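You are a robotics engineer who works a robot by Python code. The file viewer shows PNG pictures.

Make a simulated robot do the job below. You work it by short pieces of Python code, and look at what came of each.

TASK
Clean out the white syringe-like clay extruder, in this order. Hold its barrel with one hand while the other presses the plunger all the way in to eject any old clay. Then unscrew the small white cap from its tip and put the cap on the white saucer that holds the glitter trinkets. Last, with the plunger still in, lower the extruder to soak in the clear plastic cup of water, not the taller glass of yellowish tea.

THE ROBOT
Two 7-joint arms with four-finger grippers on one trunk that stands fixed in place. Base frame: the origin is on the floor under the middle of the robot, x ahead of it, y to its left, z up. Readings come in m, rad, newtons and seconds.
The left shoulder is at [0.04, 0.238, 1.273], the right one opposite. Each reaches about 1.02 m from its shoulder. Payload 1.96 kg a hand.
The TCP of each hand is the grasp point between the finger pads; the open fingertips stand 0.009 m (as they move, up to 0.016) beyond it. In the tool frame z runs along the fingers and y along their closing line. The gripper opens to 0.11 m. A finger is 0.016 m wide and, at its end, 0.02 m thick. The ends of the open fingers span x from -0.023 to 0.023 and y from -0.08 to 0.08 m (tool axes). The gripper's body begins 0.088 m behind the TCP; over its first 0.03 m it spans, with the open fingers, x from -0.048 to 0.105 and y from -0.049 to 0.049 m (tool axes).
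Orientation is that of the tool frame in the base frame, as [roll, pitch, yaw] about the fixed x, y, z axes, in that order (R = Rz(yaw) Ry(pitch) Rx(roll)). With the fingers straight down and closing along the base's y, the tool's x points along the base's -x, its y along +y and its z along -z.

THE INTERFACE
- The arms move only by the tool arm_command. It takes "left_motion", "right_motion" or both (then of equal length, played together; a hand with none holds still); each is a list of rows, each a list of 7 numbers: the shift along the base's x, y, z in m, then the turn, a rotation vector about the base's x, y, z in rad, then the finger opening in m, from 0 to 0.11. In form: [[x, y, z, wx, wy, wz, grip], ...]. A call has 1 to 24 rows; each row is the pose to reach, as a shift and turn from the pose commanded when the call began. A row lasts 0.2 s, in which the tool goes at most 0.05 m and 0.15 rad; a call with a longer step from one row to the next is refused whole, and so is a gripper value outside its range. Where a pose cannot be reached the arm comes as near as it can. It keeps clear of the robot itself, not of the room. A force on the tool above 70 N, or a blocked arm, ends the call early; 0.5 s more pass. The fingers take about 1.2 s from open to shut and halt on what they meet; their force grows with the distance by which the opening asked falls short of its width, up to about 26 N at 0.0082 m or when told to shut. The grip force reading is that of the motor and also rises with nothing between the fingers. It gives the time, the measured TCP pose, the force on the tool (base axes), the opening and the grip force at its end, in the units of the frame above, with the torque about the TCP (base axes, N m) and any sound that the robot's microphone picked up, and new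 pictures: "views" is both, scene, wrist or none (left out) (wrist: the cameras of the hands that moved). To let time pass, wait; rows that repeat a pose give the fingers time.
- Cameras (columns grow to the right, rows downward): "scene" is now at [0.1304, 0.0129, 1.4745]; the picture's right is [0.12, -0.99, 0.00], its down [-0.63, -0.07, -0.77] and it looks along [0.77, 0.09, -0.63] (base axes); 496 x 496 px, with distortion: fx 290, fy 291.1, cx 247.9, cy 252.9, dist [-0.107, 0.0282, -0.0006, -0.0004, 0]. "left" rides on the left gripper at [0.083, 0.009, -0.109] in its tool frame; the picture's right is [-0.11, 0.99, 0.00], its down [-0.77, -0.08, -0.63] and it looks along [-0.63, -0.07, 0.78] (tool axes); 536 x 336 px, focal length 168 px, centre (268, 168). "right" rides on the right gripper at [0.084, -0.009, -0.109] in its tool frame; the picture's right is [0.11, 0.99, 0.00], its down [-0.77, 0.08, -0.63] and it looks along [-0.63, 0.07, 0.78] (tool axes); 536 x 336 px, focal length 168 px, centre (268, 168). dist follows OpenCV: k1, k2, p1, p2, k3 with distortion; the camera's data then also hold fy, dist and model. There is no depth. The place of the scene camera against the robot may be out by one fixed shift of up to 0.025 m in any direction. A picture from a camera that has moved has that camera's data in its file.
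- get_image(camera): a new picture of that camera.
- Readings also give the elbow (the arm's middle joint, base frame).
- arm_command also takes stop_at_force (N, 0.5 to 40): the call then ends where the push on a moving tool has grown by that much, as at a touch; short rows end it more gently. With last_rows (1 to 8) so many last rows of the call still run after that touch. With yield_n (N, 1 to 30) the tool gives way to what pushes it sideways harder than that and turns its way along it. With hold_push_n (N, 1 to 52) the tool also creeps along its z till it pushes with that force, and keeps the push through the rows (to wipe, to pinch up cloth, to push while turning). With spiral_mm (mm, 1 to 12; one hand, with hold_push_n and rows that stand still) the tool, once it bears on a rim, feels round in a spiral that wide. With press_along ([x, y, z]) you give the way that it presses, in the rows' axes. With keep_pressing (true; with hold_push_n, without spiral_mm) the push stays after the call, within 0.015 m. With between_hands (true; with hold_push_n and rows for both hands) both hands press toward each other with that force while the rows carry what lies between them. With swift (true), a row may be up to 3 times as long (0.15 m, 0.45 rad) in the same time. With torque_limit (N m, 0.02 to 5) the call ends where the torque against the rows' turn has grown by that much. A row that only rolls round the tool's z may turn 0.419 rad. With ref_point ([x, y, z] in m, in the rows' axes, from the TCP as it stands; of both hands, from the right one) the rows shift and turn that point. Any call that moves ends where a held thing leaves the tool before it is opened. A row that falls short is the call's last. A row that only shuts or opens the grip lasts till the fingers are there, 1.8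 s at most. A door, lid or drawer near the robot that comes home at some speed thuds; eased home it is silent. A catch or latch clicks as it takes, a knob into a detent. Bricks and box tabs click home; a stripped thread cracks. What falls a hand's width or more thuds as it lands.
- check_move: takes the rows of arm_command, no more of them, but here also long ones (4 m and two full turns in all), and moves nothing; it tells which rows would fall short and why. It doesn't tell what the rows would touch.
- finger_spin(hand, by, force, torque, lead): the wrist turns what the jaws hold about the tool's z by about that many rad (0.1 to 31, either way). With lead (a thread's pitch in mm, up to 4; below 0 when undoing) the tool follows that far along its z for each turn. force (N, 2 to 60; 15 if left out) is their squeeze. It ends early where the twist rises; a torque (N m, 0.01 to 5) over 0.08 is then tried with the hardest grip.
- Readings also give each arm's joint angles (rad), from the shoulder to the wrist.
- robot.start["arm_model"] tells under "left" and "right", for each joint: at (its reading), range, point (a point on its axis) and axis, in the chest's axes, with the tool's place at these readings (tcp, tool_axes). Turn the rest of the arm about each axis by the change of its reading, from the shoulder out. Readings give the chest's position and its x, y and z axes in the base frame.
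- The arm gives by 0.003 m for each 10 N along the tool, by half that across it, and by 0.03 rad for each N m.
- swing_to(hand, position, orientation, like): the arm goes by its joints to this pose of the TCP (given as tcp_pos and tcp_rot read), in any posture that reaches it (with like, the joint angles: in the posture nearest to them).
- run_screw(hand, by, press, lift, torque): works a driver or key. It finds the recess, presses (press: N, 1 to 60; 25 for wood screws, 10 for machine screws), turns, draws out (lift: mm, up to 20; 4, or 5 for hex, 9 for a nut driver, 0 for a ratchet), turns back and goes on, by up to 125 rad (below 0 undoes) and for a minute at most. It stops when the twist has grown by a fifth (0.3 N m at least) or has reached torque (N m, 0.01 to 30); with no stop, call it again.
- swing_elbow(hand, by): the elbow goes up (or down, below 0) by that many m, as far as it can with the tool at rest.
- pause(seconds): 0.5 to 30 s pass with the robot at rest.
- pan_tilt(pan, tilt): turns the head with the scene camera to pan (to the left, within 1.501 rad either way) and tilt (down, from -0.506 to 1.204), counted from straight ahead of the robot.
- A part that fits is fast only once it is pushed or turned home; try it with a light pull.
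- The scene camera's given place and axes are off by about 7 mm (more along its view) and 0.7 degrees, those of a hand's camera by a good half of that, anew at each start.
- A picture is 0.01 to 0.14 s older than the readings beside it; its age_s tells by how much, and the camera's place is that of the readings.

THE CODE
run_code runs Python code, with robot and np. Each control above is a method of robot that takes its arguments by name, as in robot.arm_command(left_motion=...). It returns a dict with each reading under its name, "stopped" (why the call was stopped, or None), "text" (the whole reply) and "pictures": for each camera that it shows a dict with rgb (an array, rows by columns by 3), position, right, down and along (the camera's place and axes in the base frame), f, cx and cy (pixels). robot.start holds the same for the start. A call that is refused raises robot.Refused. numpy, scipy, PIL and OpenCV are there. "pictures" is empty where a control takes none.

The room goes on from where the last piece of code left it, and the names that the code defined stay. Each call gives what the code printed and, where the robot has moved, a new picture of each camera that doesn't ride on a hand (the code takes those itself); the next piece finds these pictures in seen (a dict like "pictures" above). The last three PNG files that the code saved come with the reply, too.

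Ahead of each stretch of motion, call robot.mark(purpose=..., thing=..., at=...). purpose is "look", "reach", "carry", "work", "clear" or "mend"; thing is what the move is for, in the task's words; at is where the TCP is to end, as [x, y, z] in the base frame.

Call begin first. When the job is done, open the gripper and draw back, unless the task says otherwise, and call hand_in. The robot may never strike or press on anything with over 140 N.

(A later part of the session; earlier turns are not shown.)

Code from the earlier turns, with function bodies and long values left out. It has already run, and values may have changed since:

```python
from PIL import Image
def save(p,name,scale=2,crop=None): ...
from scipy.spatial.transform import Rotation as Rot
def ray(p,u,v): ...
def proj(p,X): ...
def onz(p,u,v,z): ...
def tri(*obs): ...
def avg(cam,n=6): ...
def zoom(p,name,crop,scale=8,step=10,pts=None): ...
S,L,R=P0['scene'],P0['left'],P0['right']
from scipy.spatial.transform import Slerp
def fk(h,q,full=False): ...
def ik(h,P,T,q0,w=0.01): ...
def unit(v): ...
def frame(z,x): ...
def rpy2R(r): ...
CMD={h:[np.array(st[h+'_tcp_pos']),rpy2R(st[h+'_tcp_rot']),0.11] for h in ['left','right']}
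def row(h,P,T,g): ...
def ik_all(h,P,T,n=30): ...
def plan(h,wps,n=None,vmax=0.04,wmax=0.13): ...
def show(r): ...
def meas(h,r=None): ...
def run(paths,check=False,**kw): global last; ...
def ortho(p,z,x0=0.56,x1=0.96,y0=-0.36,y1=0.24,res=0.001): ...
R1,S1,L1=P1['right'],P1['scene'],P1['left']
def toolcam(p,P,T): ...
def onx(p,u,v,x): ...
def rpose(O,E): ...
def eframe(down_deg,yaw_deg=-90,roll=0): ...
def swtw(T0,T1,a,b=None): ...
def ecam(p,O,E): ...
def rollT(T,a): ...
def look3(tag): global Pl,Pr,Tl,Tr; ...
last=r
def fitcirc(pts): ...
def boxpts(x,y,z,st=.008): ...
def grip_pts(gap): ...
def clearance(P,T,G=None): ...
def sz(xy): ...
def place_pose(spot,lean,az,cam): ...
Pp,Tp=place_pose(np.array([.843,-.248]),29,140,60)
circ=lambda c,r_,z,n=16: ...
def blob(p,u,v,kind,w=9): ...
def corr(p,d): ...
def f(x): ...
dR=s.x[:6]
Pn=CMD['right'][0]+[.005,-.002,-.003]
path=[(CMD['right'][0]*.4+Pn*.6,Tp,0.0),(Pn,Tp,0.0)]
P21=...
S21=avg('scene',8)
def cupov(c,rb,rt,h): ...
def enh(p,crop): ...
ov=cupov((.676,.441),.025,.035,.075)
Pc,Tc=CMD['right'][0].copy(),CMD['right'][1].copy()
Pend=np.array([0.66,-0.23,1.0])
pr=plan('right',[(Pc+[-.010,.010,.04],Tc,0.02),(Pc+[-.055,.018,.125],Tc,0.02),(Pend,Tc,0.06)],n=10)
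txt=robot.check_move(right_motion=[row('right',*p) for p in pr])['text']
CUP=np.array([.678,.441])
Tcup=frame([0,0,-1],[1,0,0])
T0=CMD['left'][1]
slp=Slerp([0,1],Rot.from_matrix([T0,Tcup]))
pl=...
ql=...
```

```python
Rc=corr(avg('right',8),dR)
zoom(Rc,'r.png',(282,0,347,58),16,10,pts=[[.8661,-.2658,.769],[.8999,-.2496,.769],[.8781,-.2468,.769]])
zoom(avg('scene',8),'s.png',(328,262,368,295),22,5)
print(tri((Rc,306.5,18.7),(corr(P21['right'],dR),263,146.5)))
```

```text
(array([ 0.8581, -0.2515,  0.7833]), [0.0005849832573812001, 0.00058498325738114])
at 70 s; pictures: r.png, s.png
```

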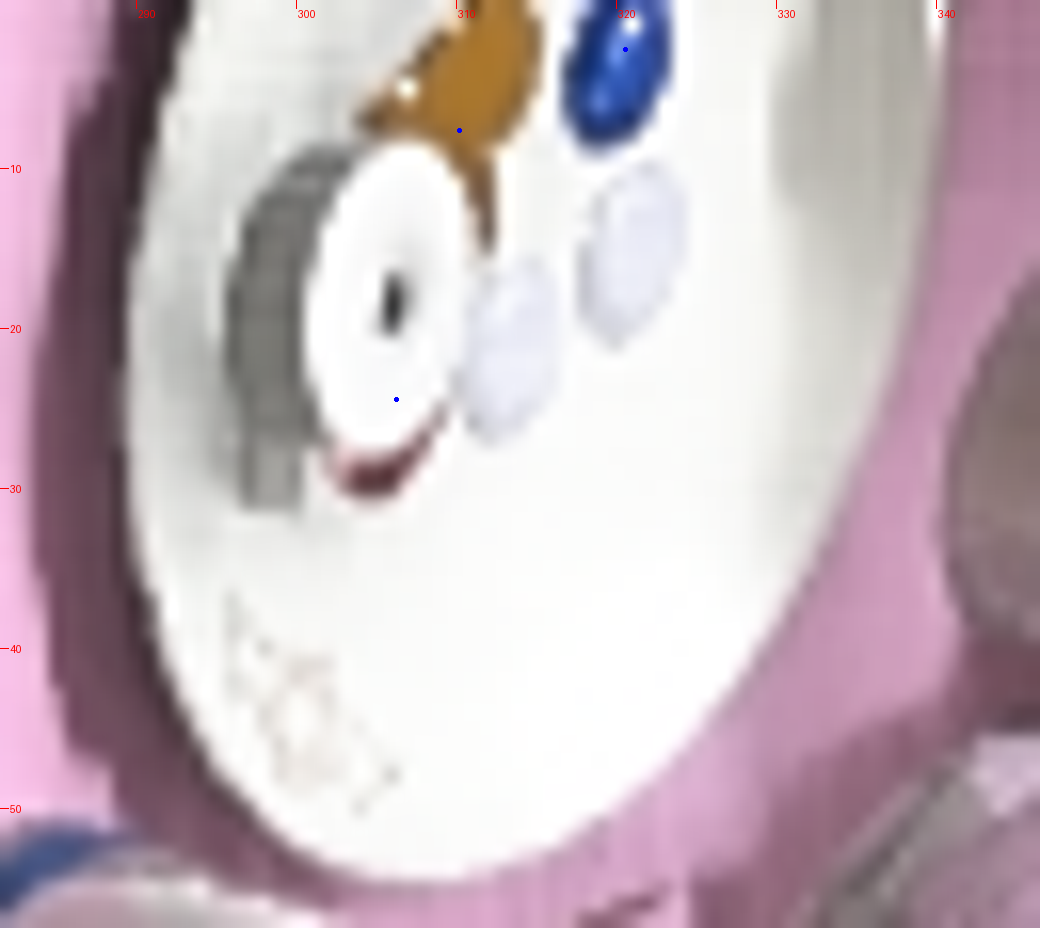

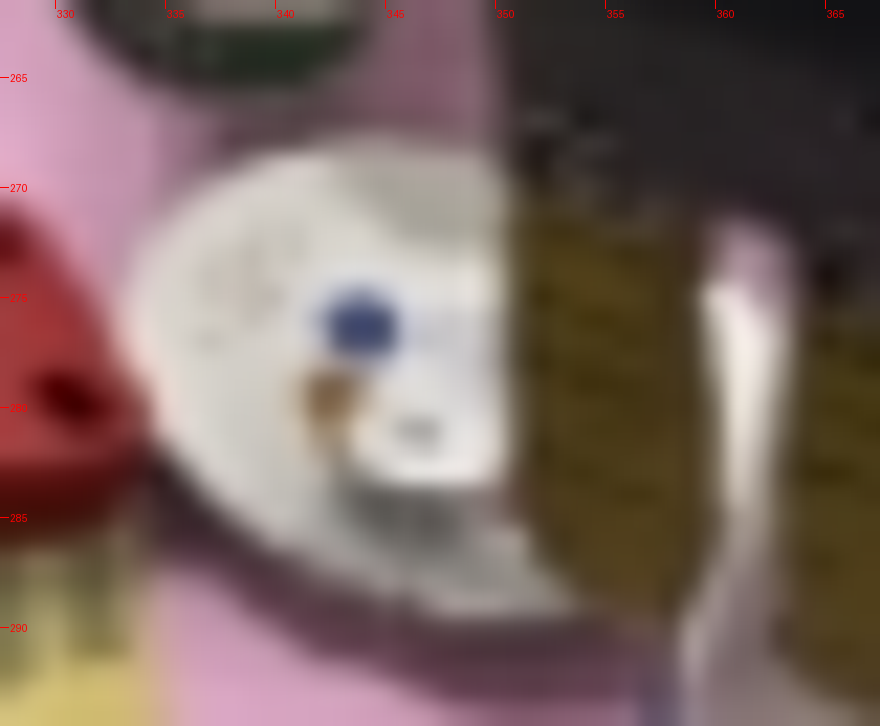

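```python
robot.mark(purpose='carry',thing='clay extruder to the clear plastic cup of water',at=[.678,.441,.861])
r=run({'left':pl})
P23={c:avg(c,5) for c in ['left','scene']}
Pl,Tl=meas('left')
ov=cupov(CUP,.03,.036,.078)+[Pl+Tl[:,2]*.070]
zoom(P23['left'],'l.png',(205,40,335,210),7,pts=ov)
zoom(P23['scene'],'s.png',(85,235,175,325),12,pts=ov)
```

```text
t 73.6 stopped: None
left pos [0.6794, 0.4415, 0.9366] rot [-3.137, 0.002, 0.001] F [-0.5, 0.6, -0.5] M [-0.02, -0.02, -0.01] gap 0.0067 gf 23.9 q [1.264, 0.829, -1.309, 1.246, -2.372, 1.864, -0.199] elb [0.3516, 0.5403, 1.1829]
right pos [0.6595, -0.2296, 1.0047] rot [2.642, 0.075, 1.008] F [-0.1, -0.1, -1.0] M [0.02, -0.02, -0.02] gap 0.0622 gf 2.8 q [1.648, 0.586, -1.871, 1.805, -2.609, 1.806, -0.3] elb [0.4237, -0.4588, 1.2929]
  > left joints allow a turn about the tool's z of: [2.967, -3.491]
at 74 s; pictures: scene, l.png, s.png
```

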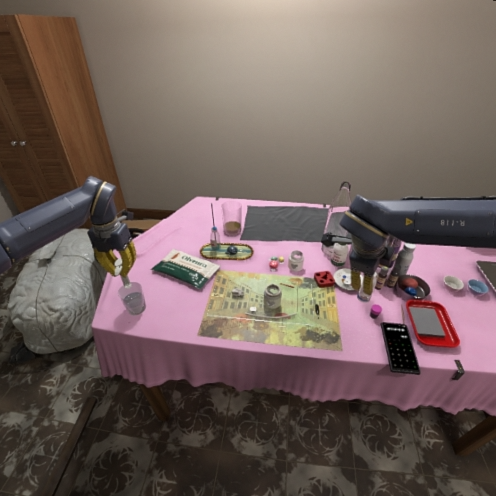

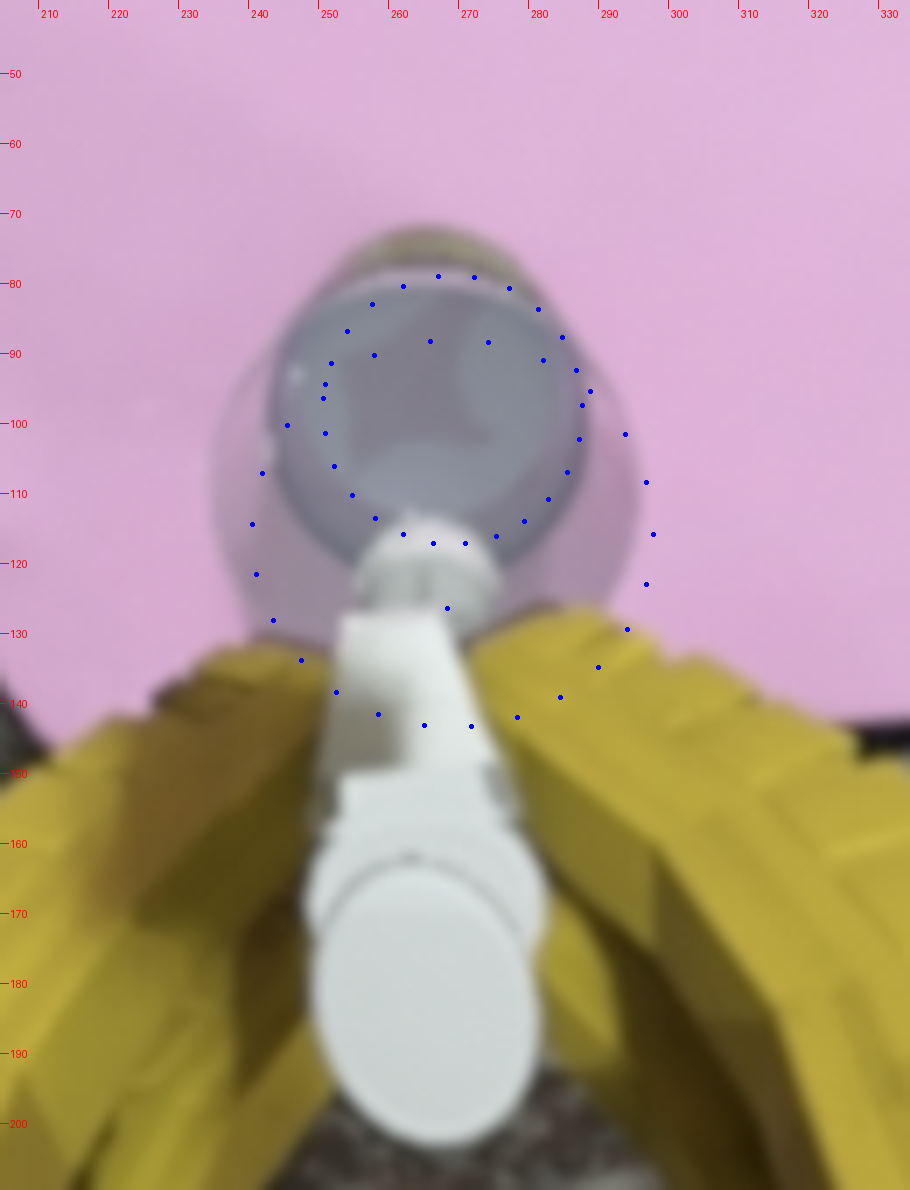

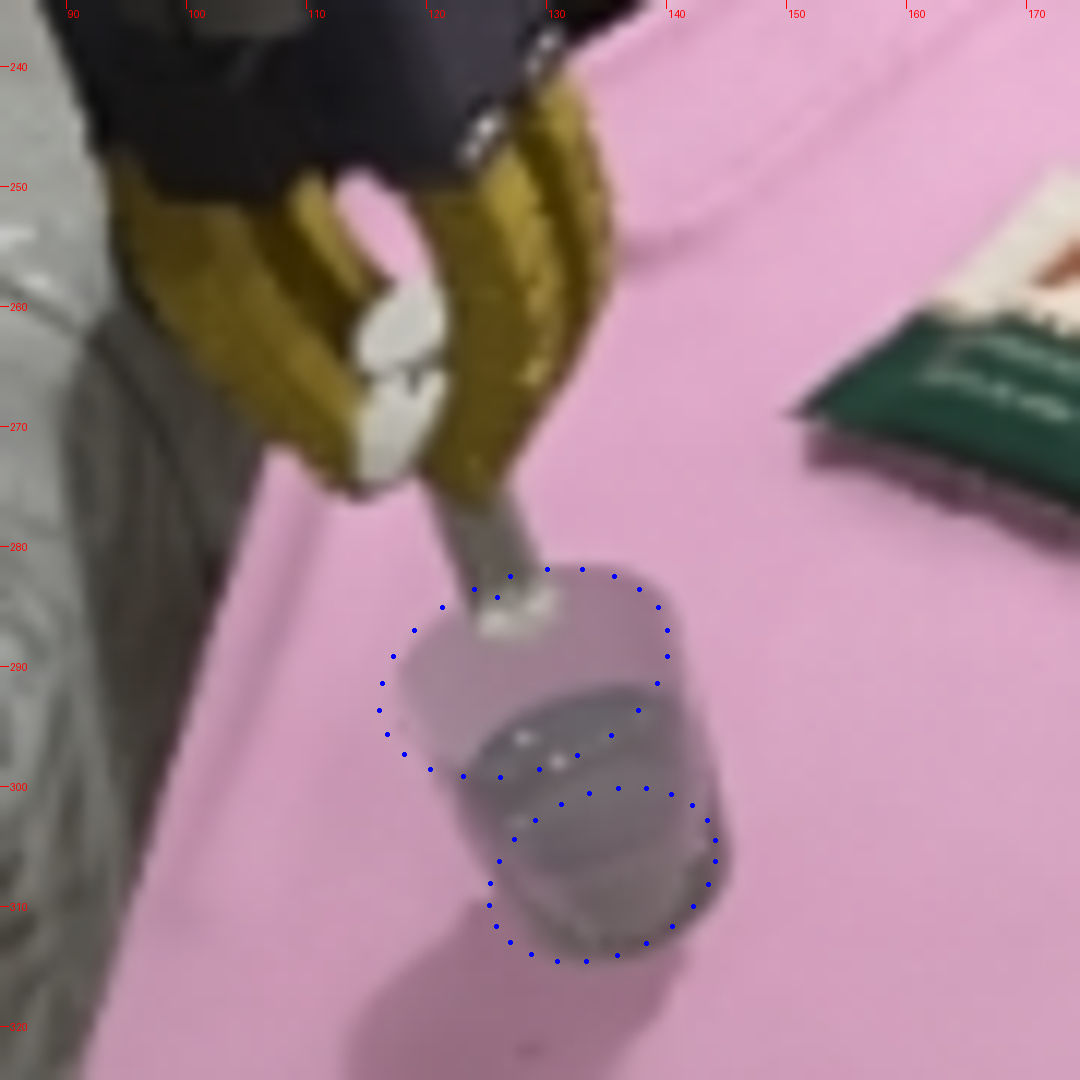

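```python
CUP=np.array([.6815,.443])
CMD['left'][0]=meas('left')[0]
r=run({'left':plan('left',[(np.r_[CUP,0.90],Tcup,0),(np.r_[CUP,0.864],Tcup,0)],n=9)})
P24={c:avg(c,5) for c in ['left','scene']}
Pl,Tl=meas('left')
ov=cupov(CUP,.03,.037,.079)
zoom(P24['left'],'l.png',(195,60,345,220),7,pts=ov)
zoom(P24['scene'],'s.png',(85,235,175,325),12,pts=ov)
```

```text
t 75.6 stopped: None
left pos [0.6807, 0.4435, 0.8621] rot [-3.138, 0.002, 0.001] F [-0.9, 0.3, 0.3] M [0.0, 0.0, -0.02] gap 0.0067 gf 24.2 q [1.155, 0.782, -1.292, 1.152, -2.361, 1.726, -0.183] elb [0.3529, 0.5295, 1.1452]
right pos [0.6595, -0.2294, 1.0047] rot [2.642, 0.075, 1.008] F [0.5, 0.3, 0.5] M [0.04, -0.02, -0.03] gap 0.0622 gf 2.6 q [1.648, 0.586, -1.871, 1.805, -2.609, 1.806, -0.3] elb [0.4237, -0.4588, 1.2929]
  > left joints allow a turn about the tool's z of: [2.967, -3.316]
at 76 s; pictures: scene, l.png, s.png
```

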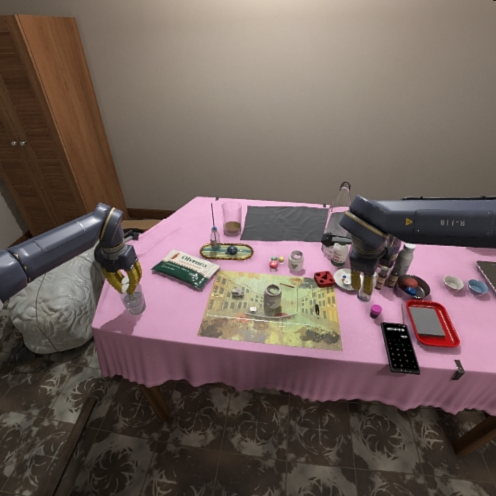

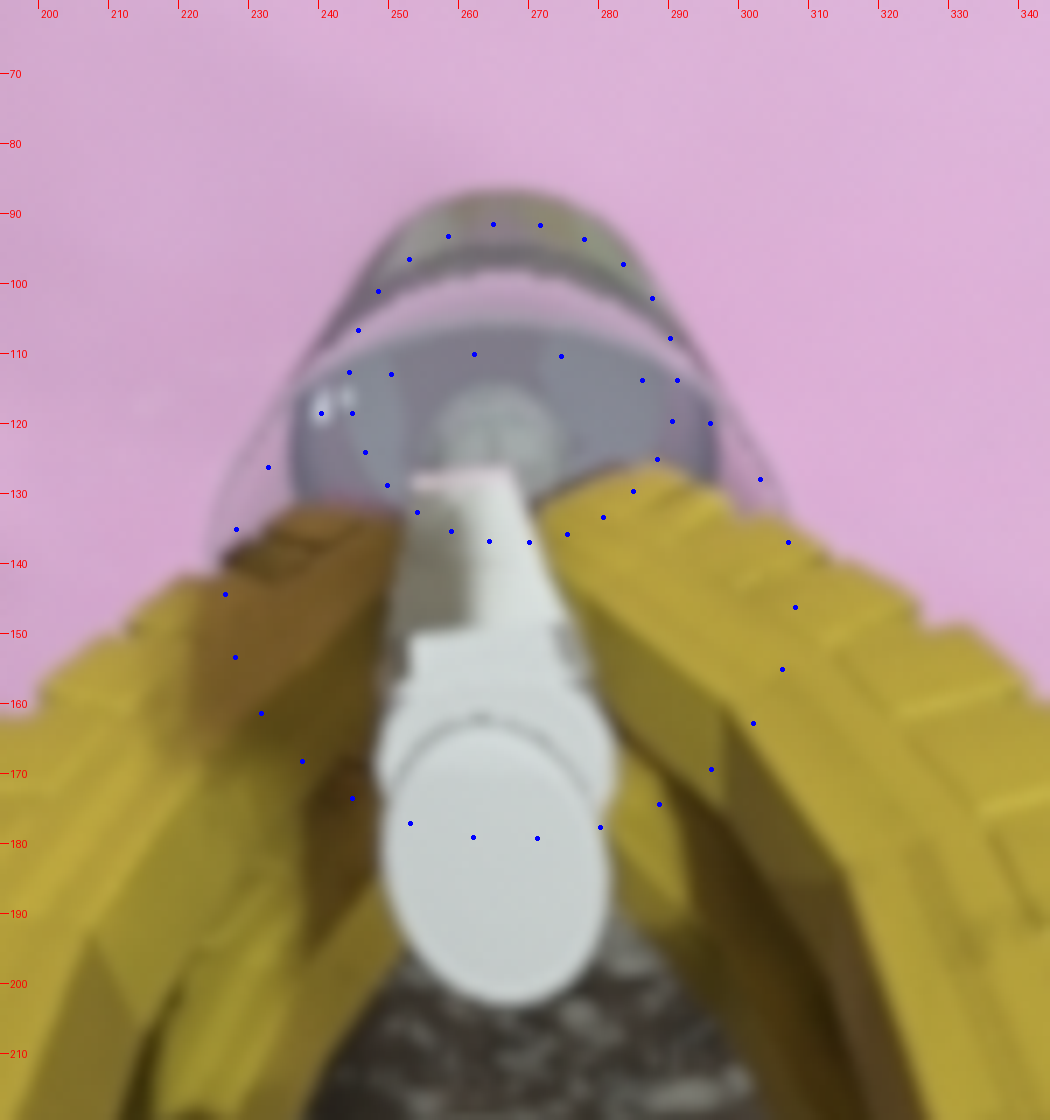

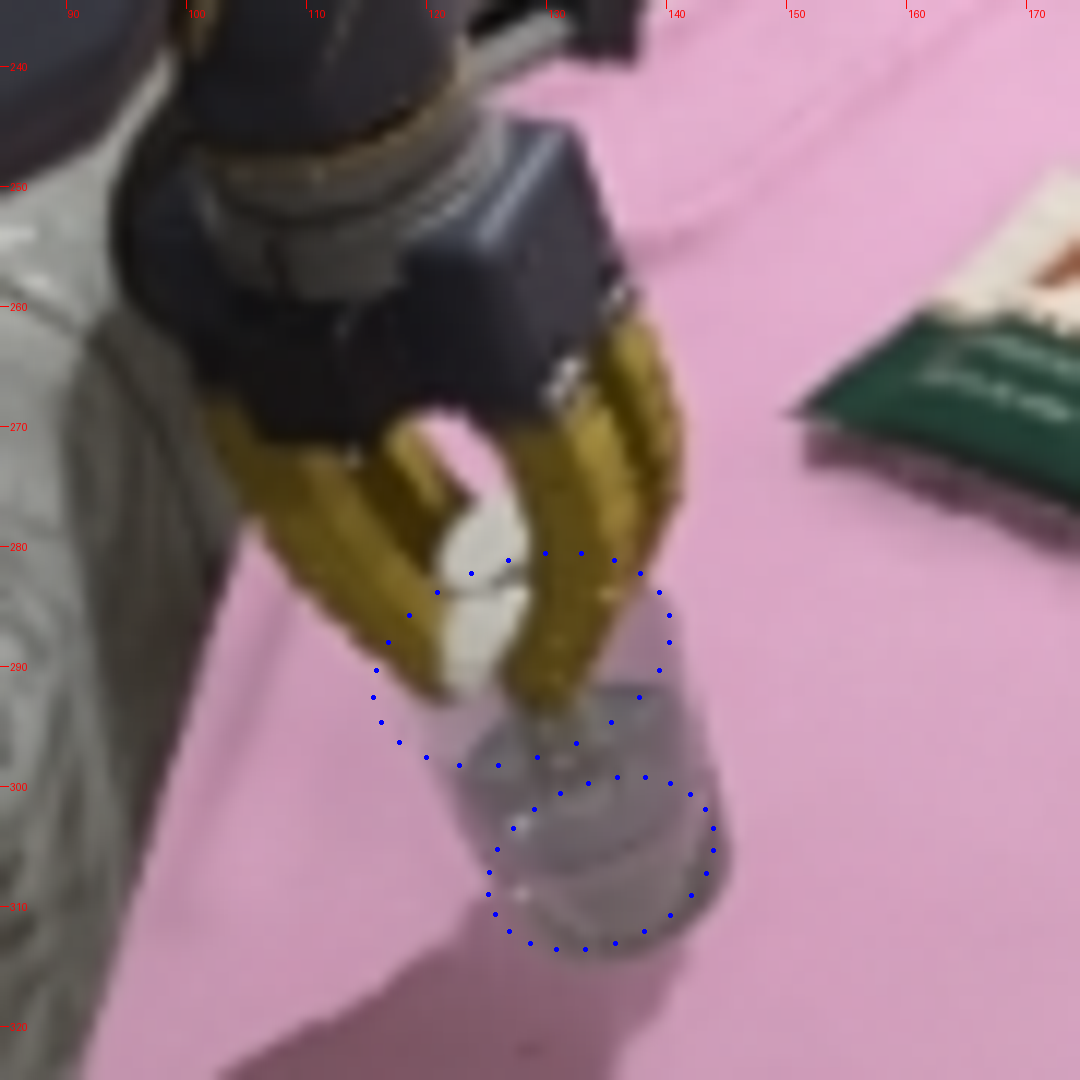

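```python
Pc=CMD['left'][0].copy()
robot.mark(purpose='clear',thing='clay extruder',at=list(map(float,Pc)))
r=run({'left':[(Pc,Tcup,g) for g in [.012,.016,.020,.024]]})
P25={c:avg(c,5) for c in ['left','scene']}
zoom(P25['left'],'l.png',(195,60,345,220),7)
zoom(P25['scene'],'s.png',(85,235,175,325),12,pts=ov)
```

```text
t 77.9 stopped: None
left pos [0.6806, 0.4435, 0.8622] rot [-3.138, 0.0, 0.001] F [0.0, 0.8, -0.1] M [-0.02, -0.02, -0.01] gap 0.0263 gf 4.6 q [1.155, 0.782, -1.292, 1.152, -2.361, 1.726, -0.183] elb [0.3513, 0.5291, 1.1425]
right pos [0.6595, -0.2294, 1.0047] rot [2.642, 0.075, 1.008] F [-0.5, 0.2, 1.2] M [0.01, 0.02, 0.02] gap 0.0622 gf 2.6 q [1.648, 0.586, -1.871, 1.805, -2.609, 1.806, -0.3] elb [0.4237, -0.4588, 1.2929]
  > left joints allow a turn about the tool's z of: [2.967, -3.316]
at 78 s; pictures: scene, l.png, s.png
```

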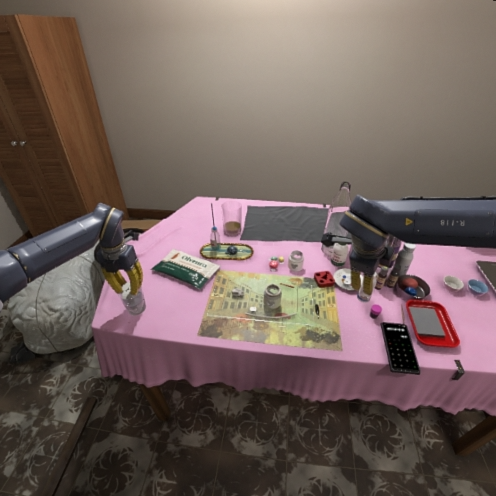

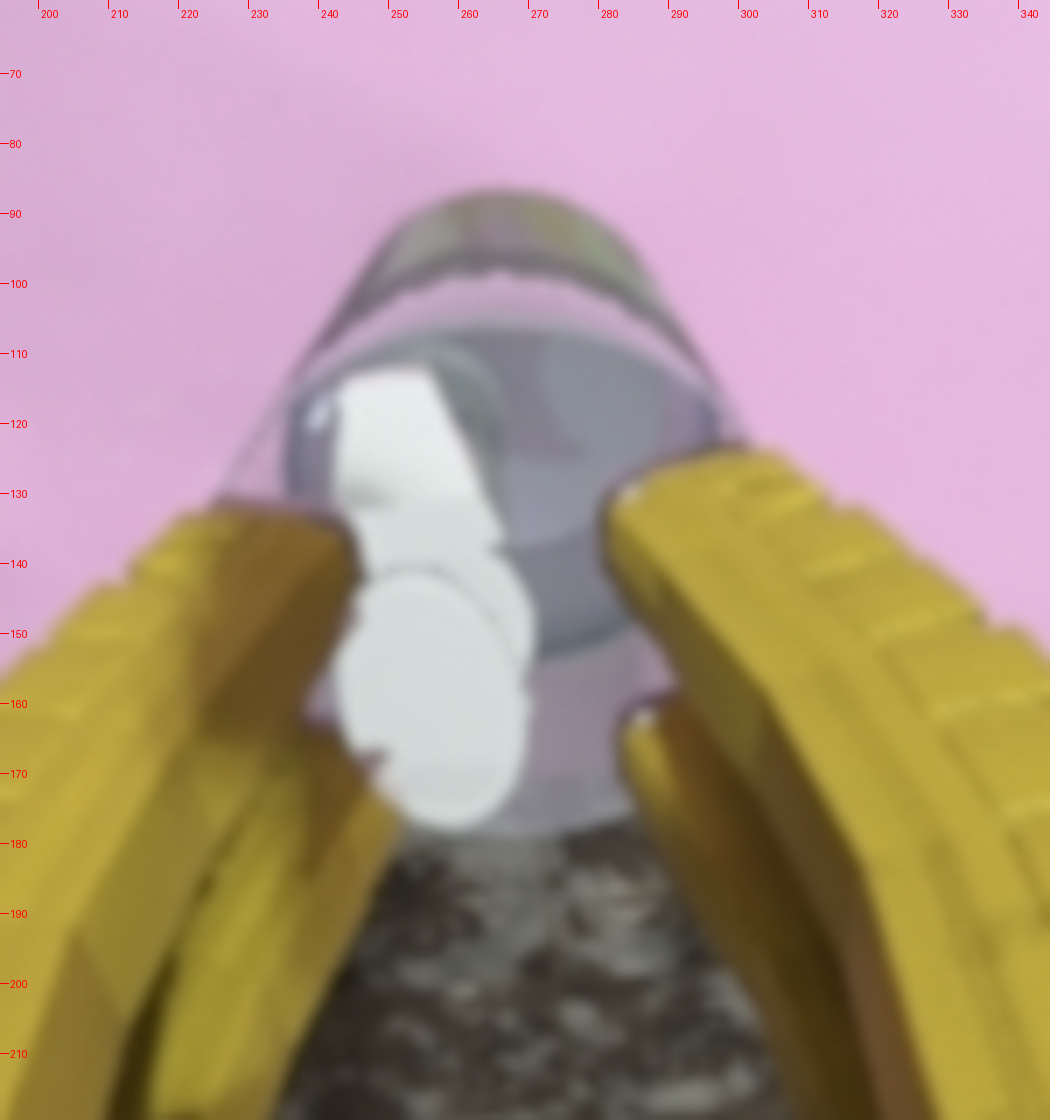

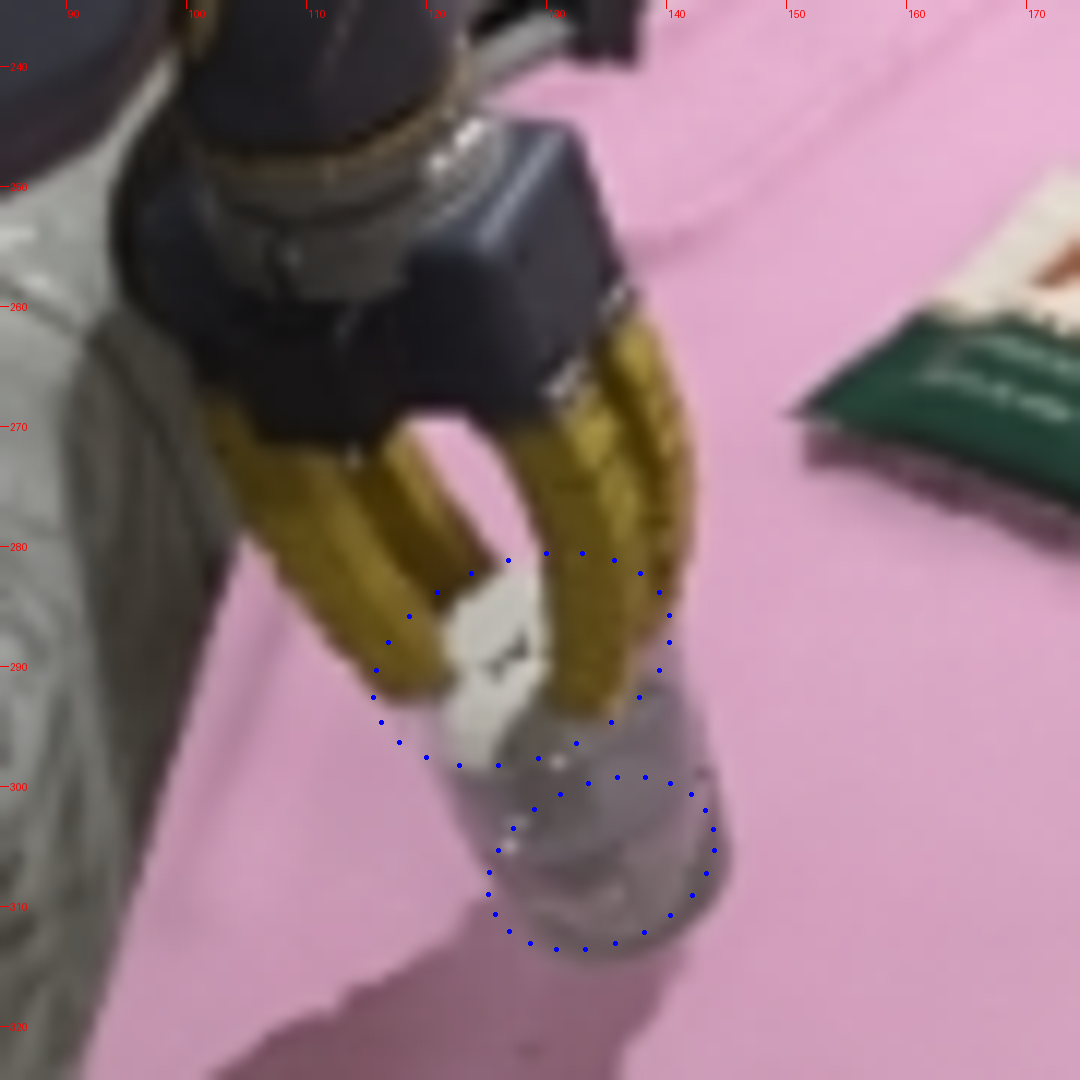

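```python
r=run({'left':[(Pc+[0,0,dz],Tcup,g) for dz,g in [(.0003,.03),(.0006,.037),(.001,.045),(.0015,.054),(.002,.064),(.003,.076)]]})
P26={c:avg(c,5) for c in ['left','scene']}
zoom(P26['left'],'l.png',(185,60,345,220),7)
zoom(P26['scene'],'s.png',(85,235,175,325),12)
```

```text
t 80.4 stopped: None
left pos [0.6801, 0.4435, 0.8653] rot [-3.138, 0.0, 0.001] F [-1.0, -0.6, -0.6] M [0.02, 0.0, 0.0] gap 0.0769 gf 1.9 q [1.159, 0.787, -1.292, 1.162, -2.361, 1.731, -0.18] elb [0.3519, 0.529, 1.1467]
right pos [0.6595, -0.2294, 1.0047] rot [2.642, 0.075, 1.008] F [0.6, 0.7, -0.2] M [0.01, -0.01, -0.02] gap 0.0622 gf 2.9 q [1.648, 0.586, -1.871, 1.805, -2.609, 1.806, -0.3] elb [0.4237, -0.4588, 1.2929]
  > left joints allow a turn about the tool's z of: [2.967, -3.316]
at 80 s; pictures: scene, l.png, s.png
```

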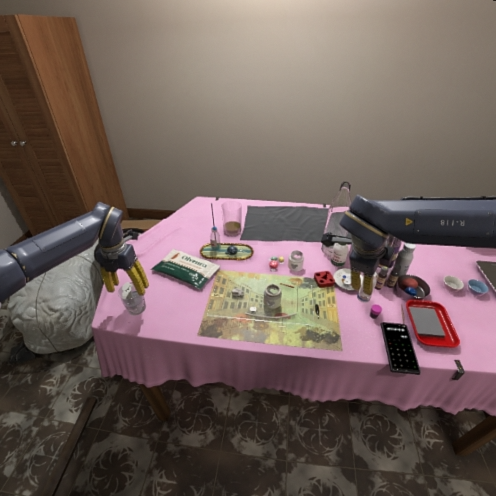

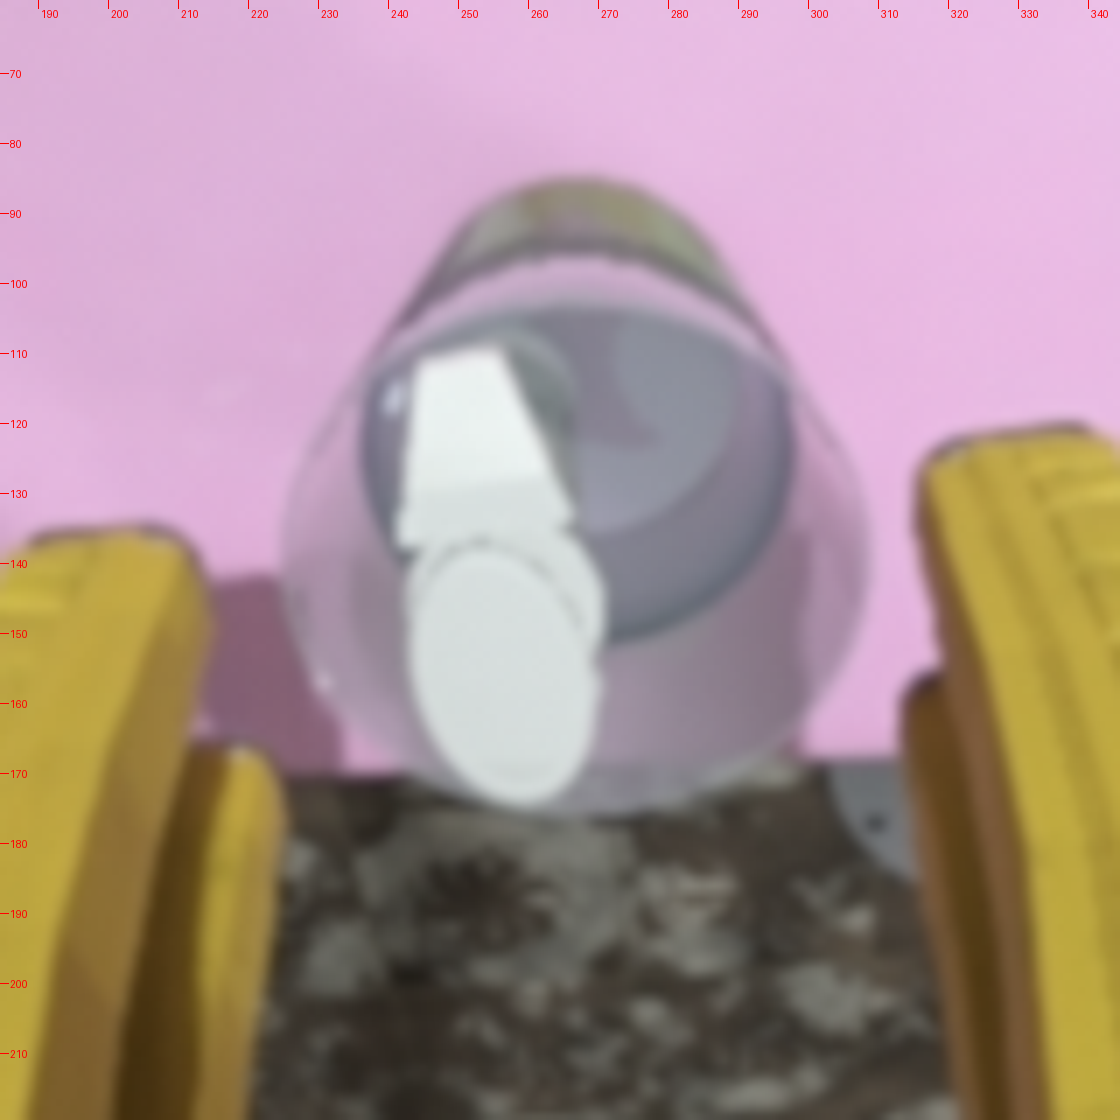

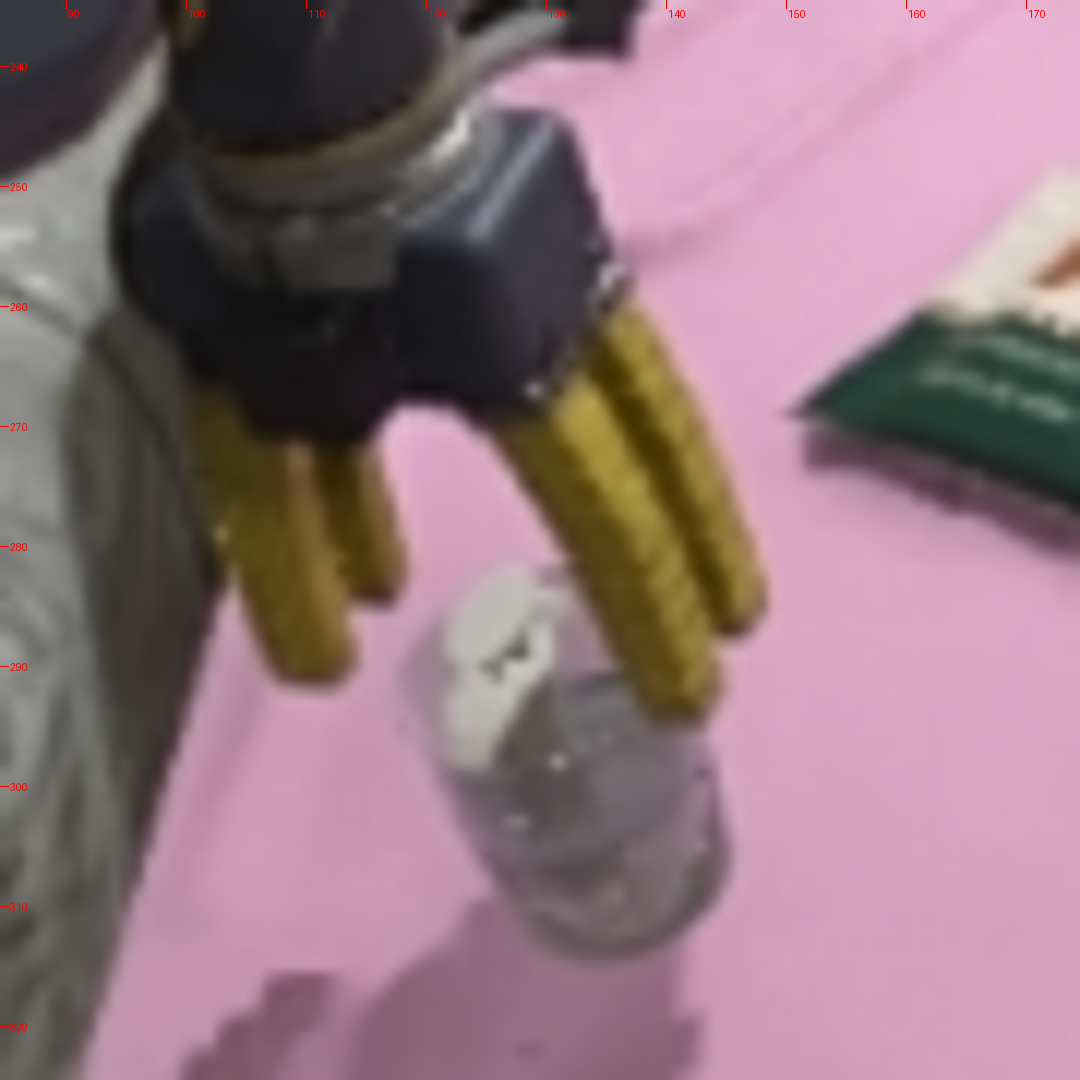

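```python
Pc=CMD['left'][0].copy();Pend=np.array([0.62,0.42,1.03])
robot.mark(purpose='clear',thing='clay extruder',at=list(map(float,Pend)))
r=run({'left':plan('left',[(Pc+[0,0,.06],Tcup,0.09),(Pend,Tcup,0.10)],n=7)})
P27={c:avg(c,8) for c in ['left','scene','right']}
zoom(P27['scene'],'s.png',(105,265,165,325),16)
save(P27['left'],'l.png',2.5)
a_=Image.fromarray(np.vstack([S1['rgb'][170:400,80:496],P27['scene']['rgb'][170:400,80:496]]));a_.resize((a_.width*3,a_.height*3),Image.LANCZOS).save('cmp.png')
```

```text
t 82.3 stopped: None
left pos [0.6187, 0.4205, 1.0294] rot [-3.138, 0.0, -0.001] F [-0.2, -0.6, 0.8] M [0.03, -0.02, 0.0] gap 0.0993 gf 1.0 q [1.377, 0.962, -1.316, 1.574, -2.374, 2.051, -0.098] elb [0.3151, 0.5825, 1.2293]
right pos [0.6595, -0.2295, 1.0046] rot [2.642, 0.075, 1.008] F [0.5, 0.5, -0.1] M [-0.01, 0.0, 0.01] gap 0.0622 gf 2.6 q [1.648, 0.586, -1.871, 1.805, -2.609, 1.806, -0.3] elb [0.4237, -0.4588, 1.2929]
  > left joints allow a turn about the tool's z of: [2.967, -3.316]
at 82 s; pictures: scene, s.png, l.png, cmp.png
```

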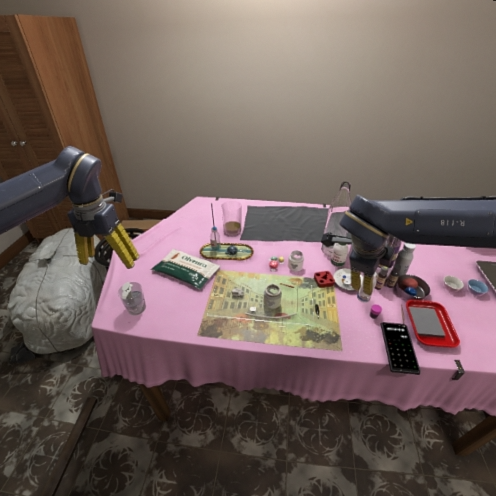

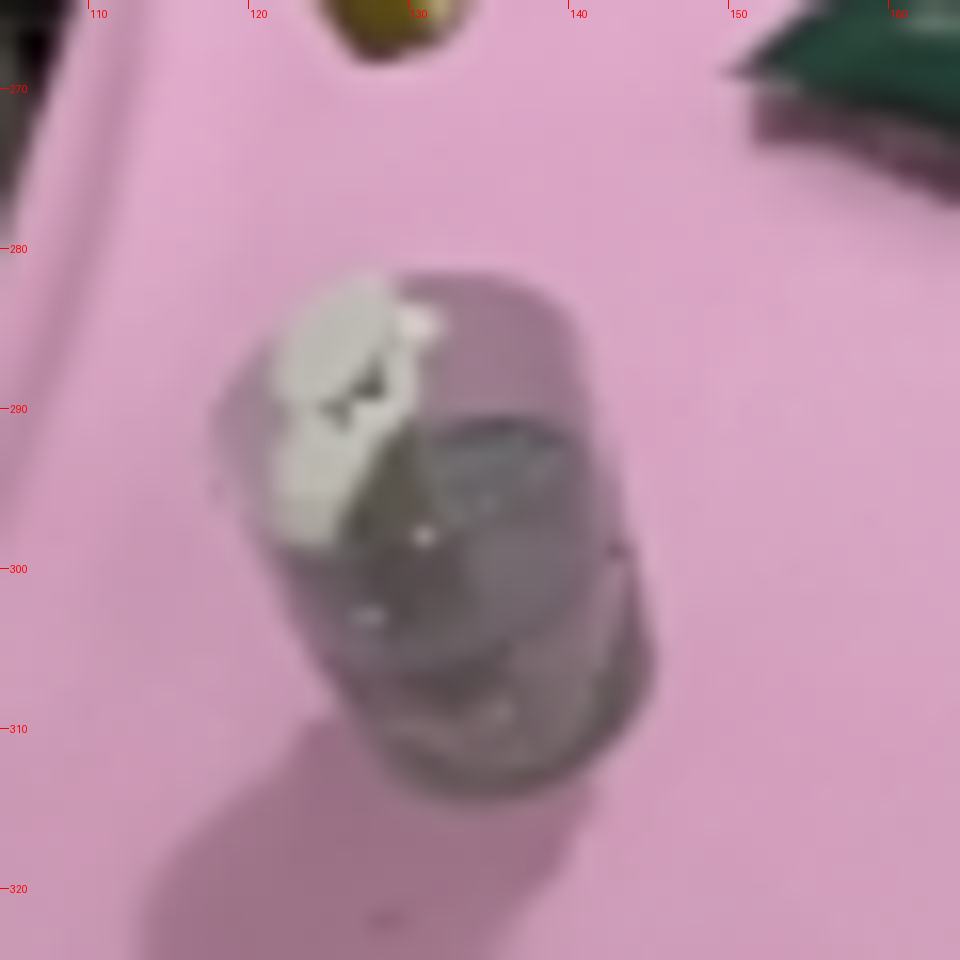

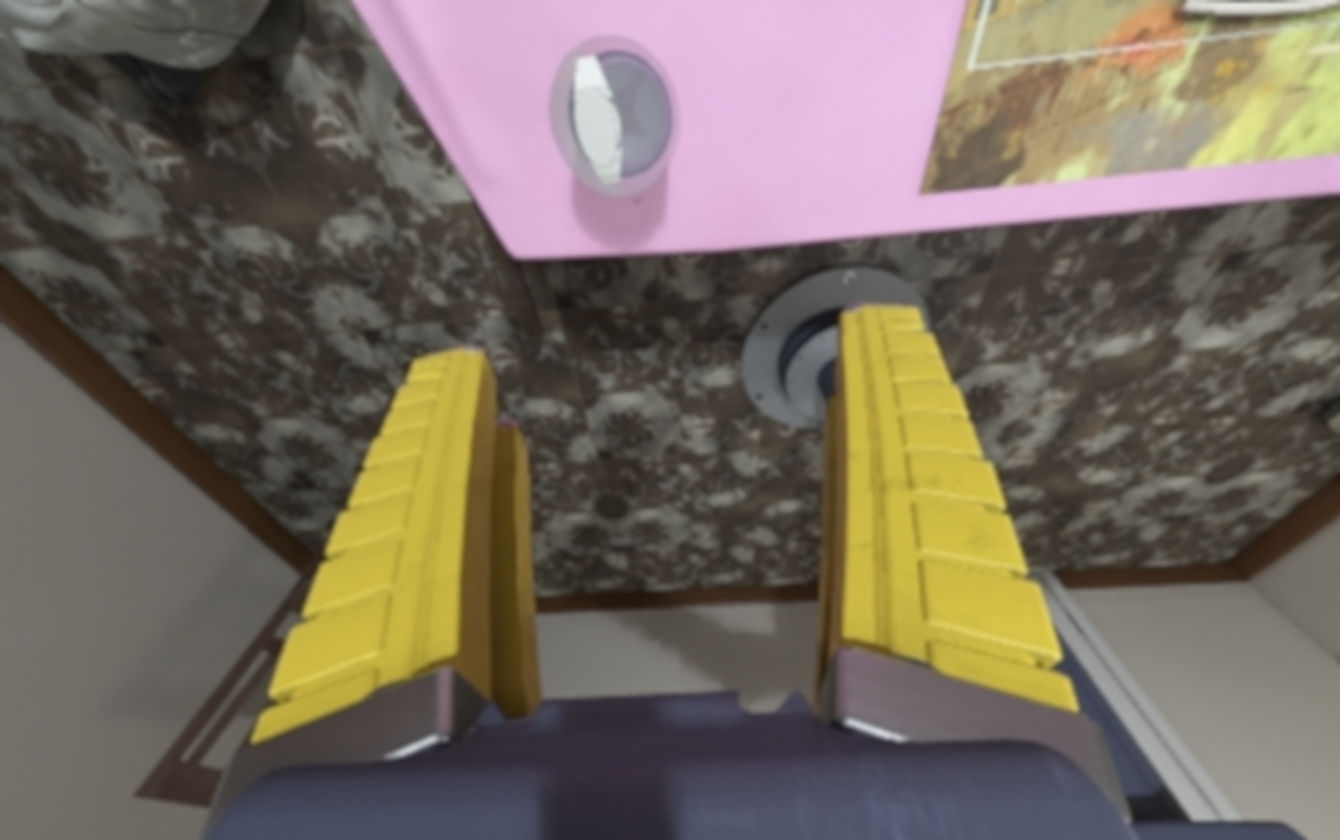

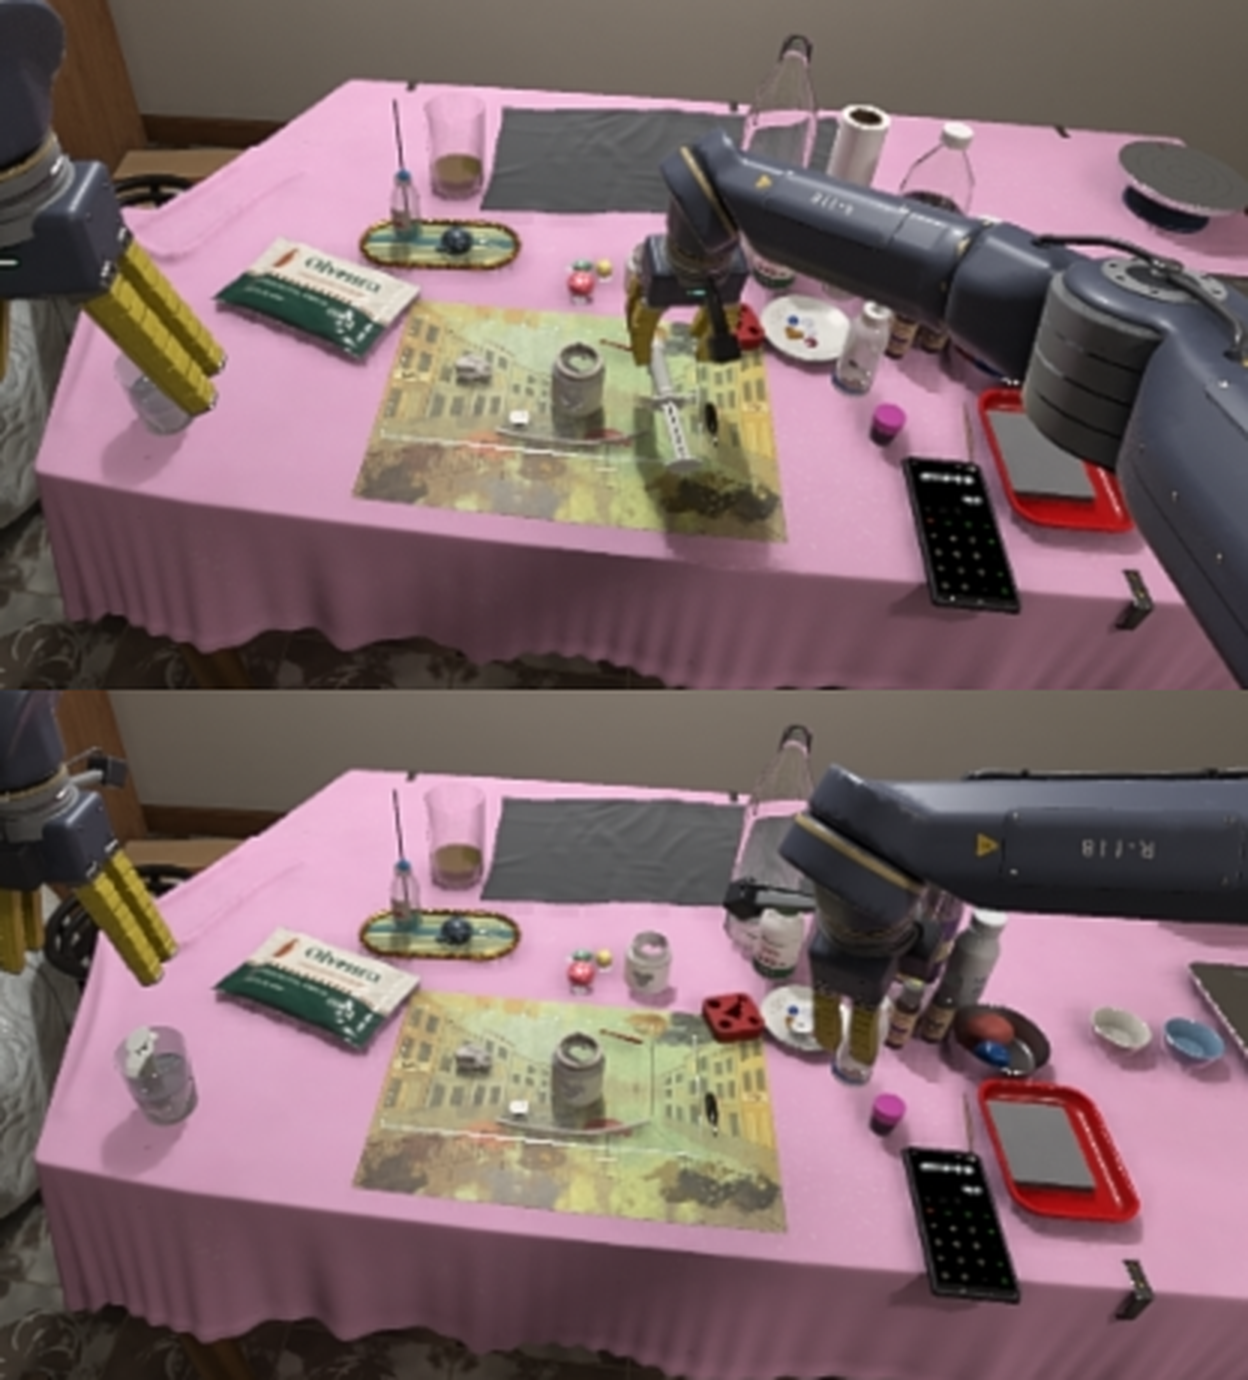

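Request:
hand_in()

```text
Handed in.
```

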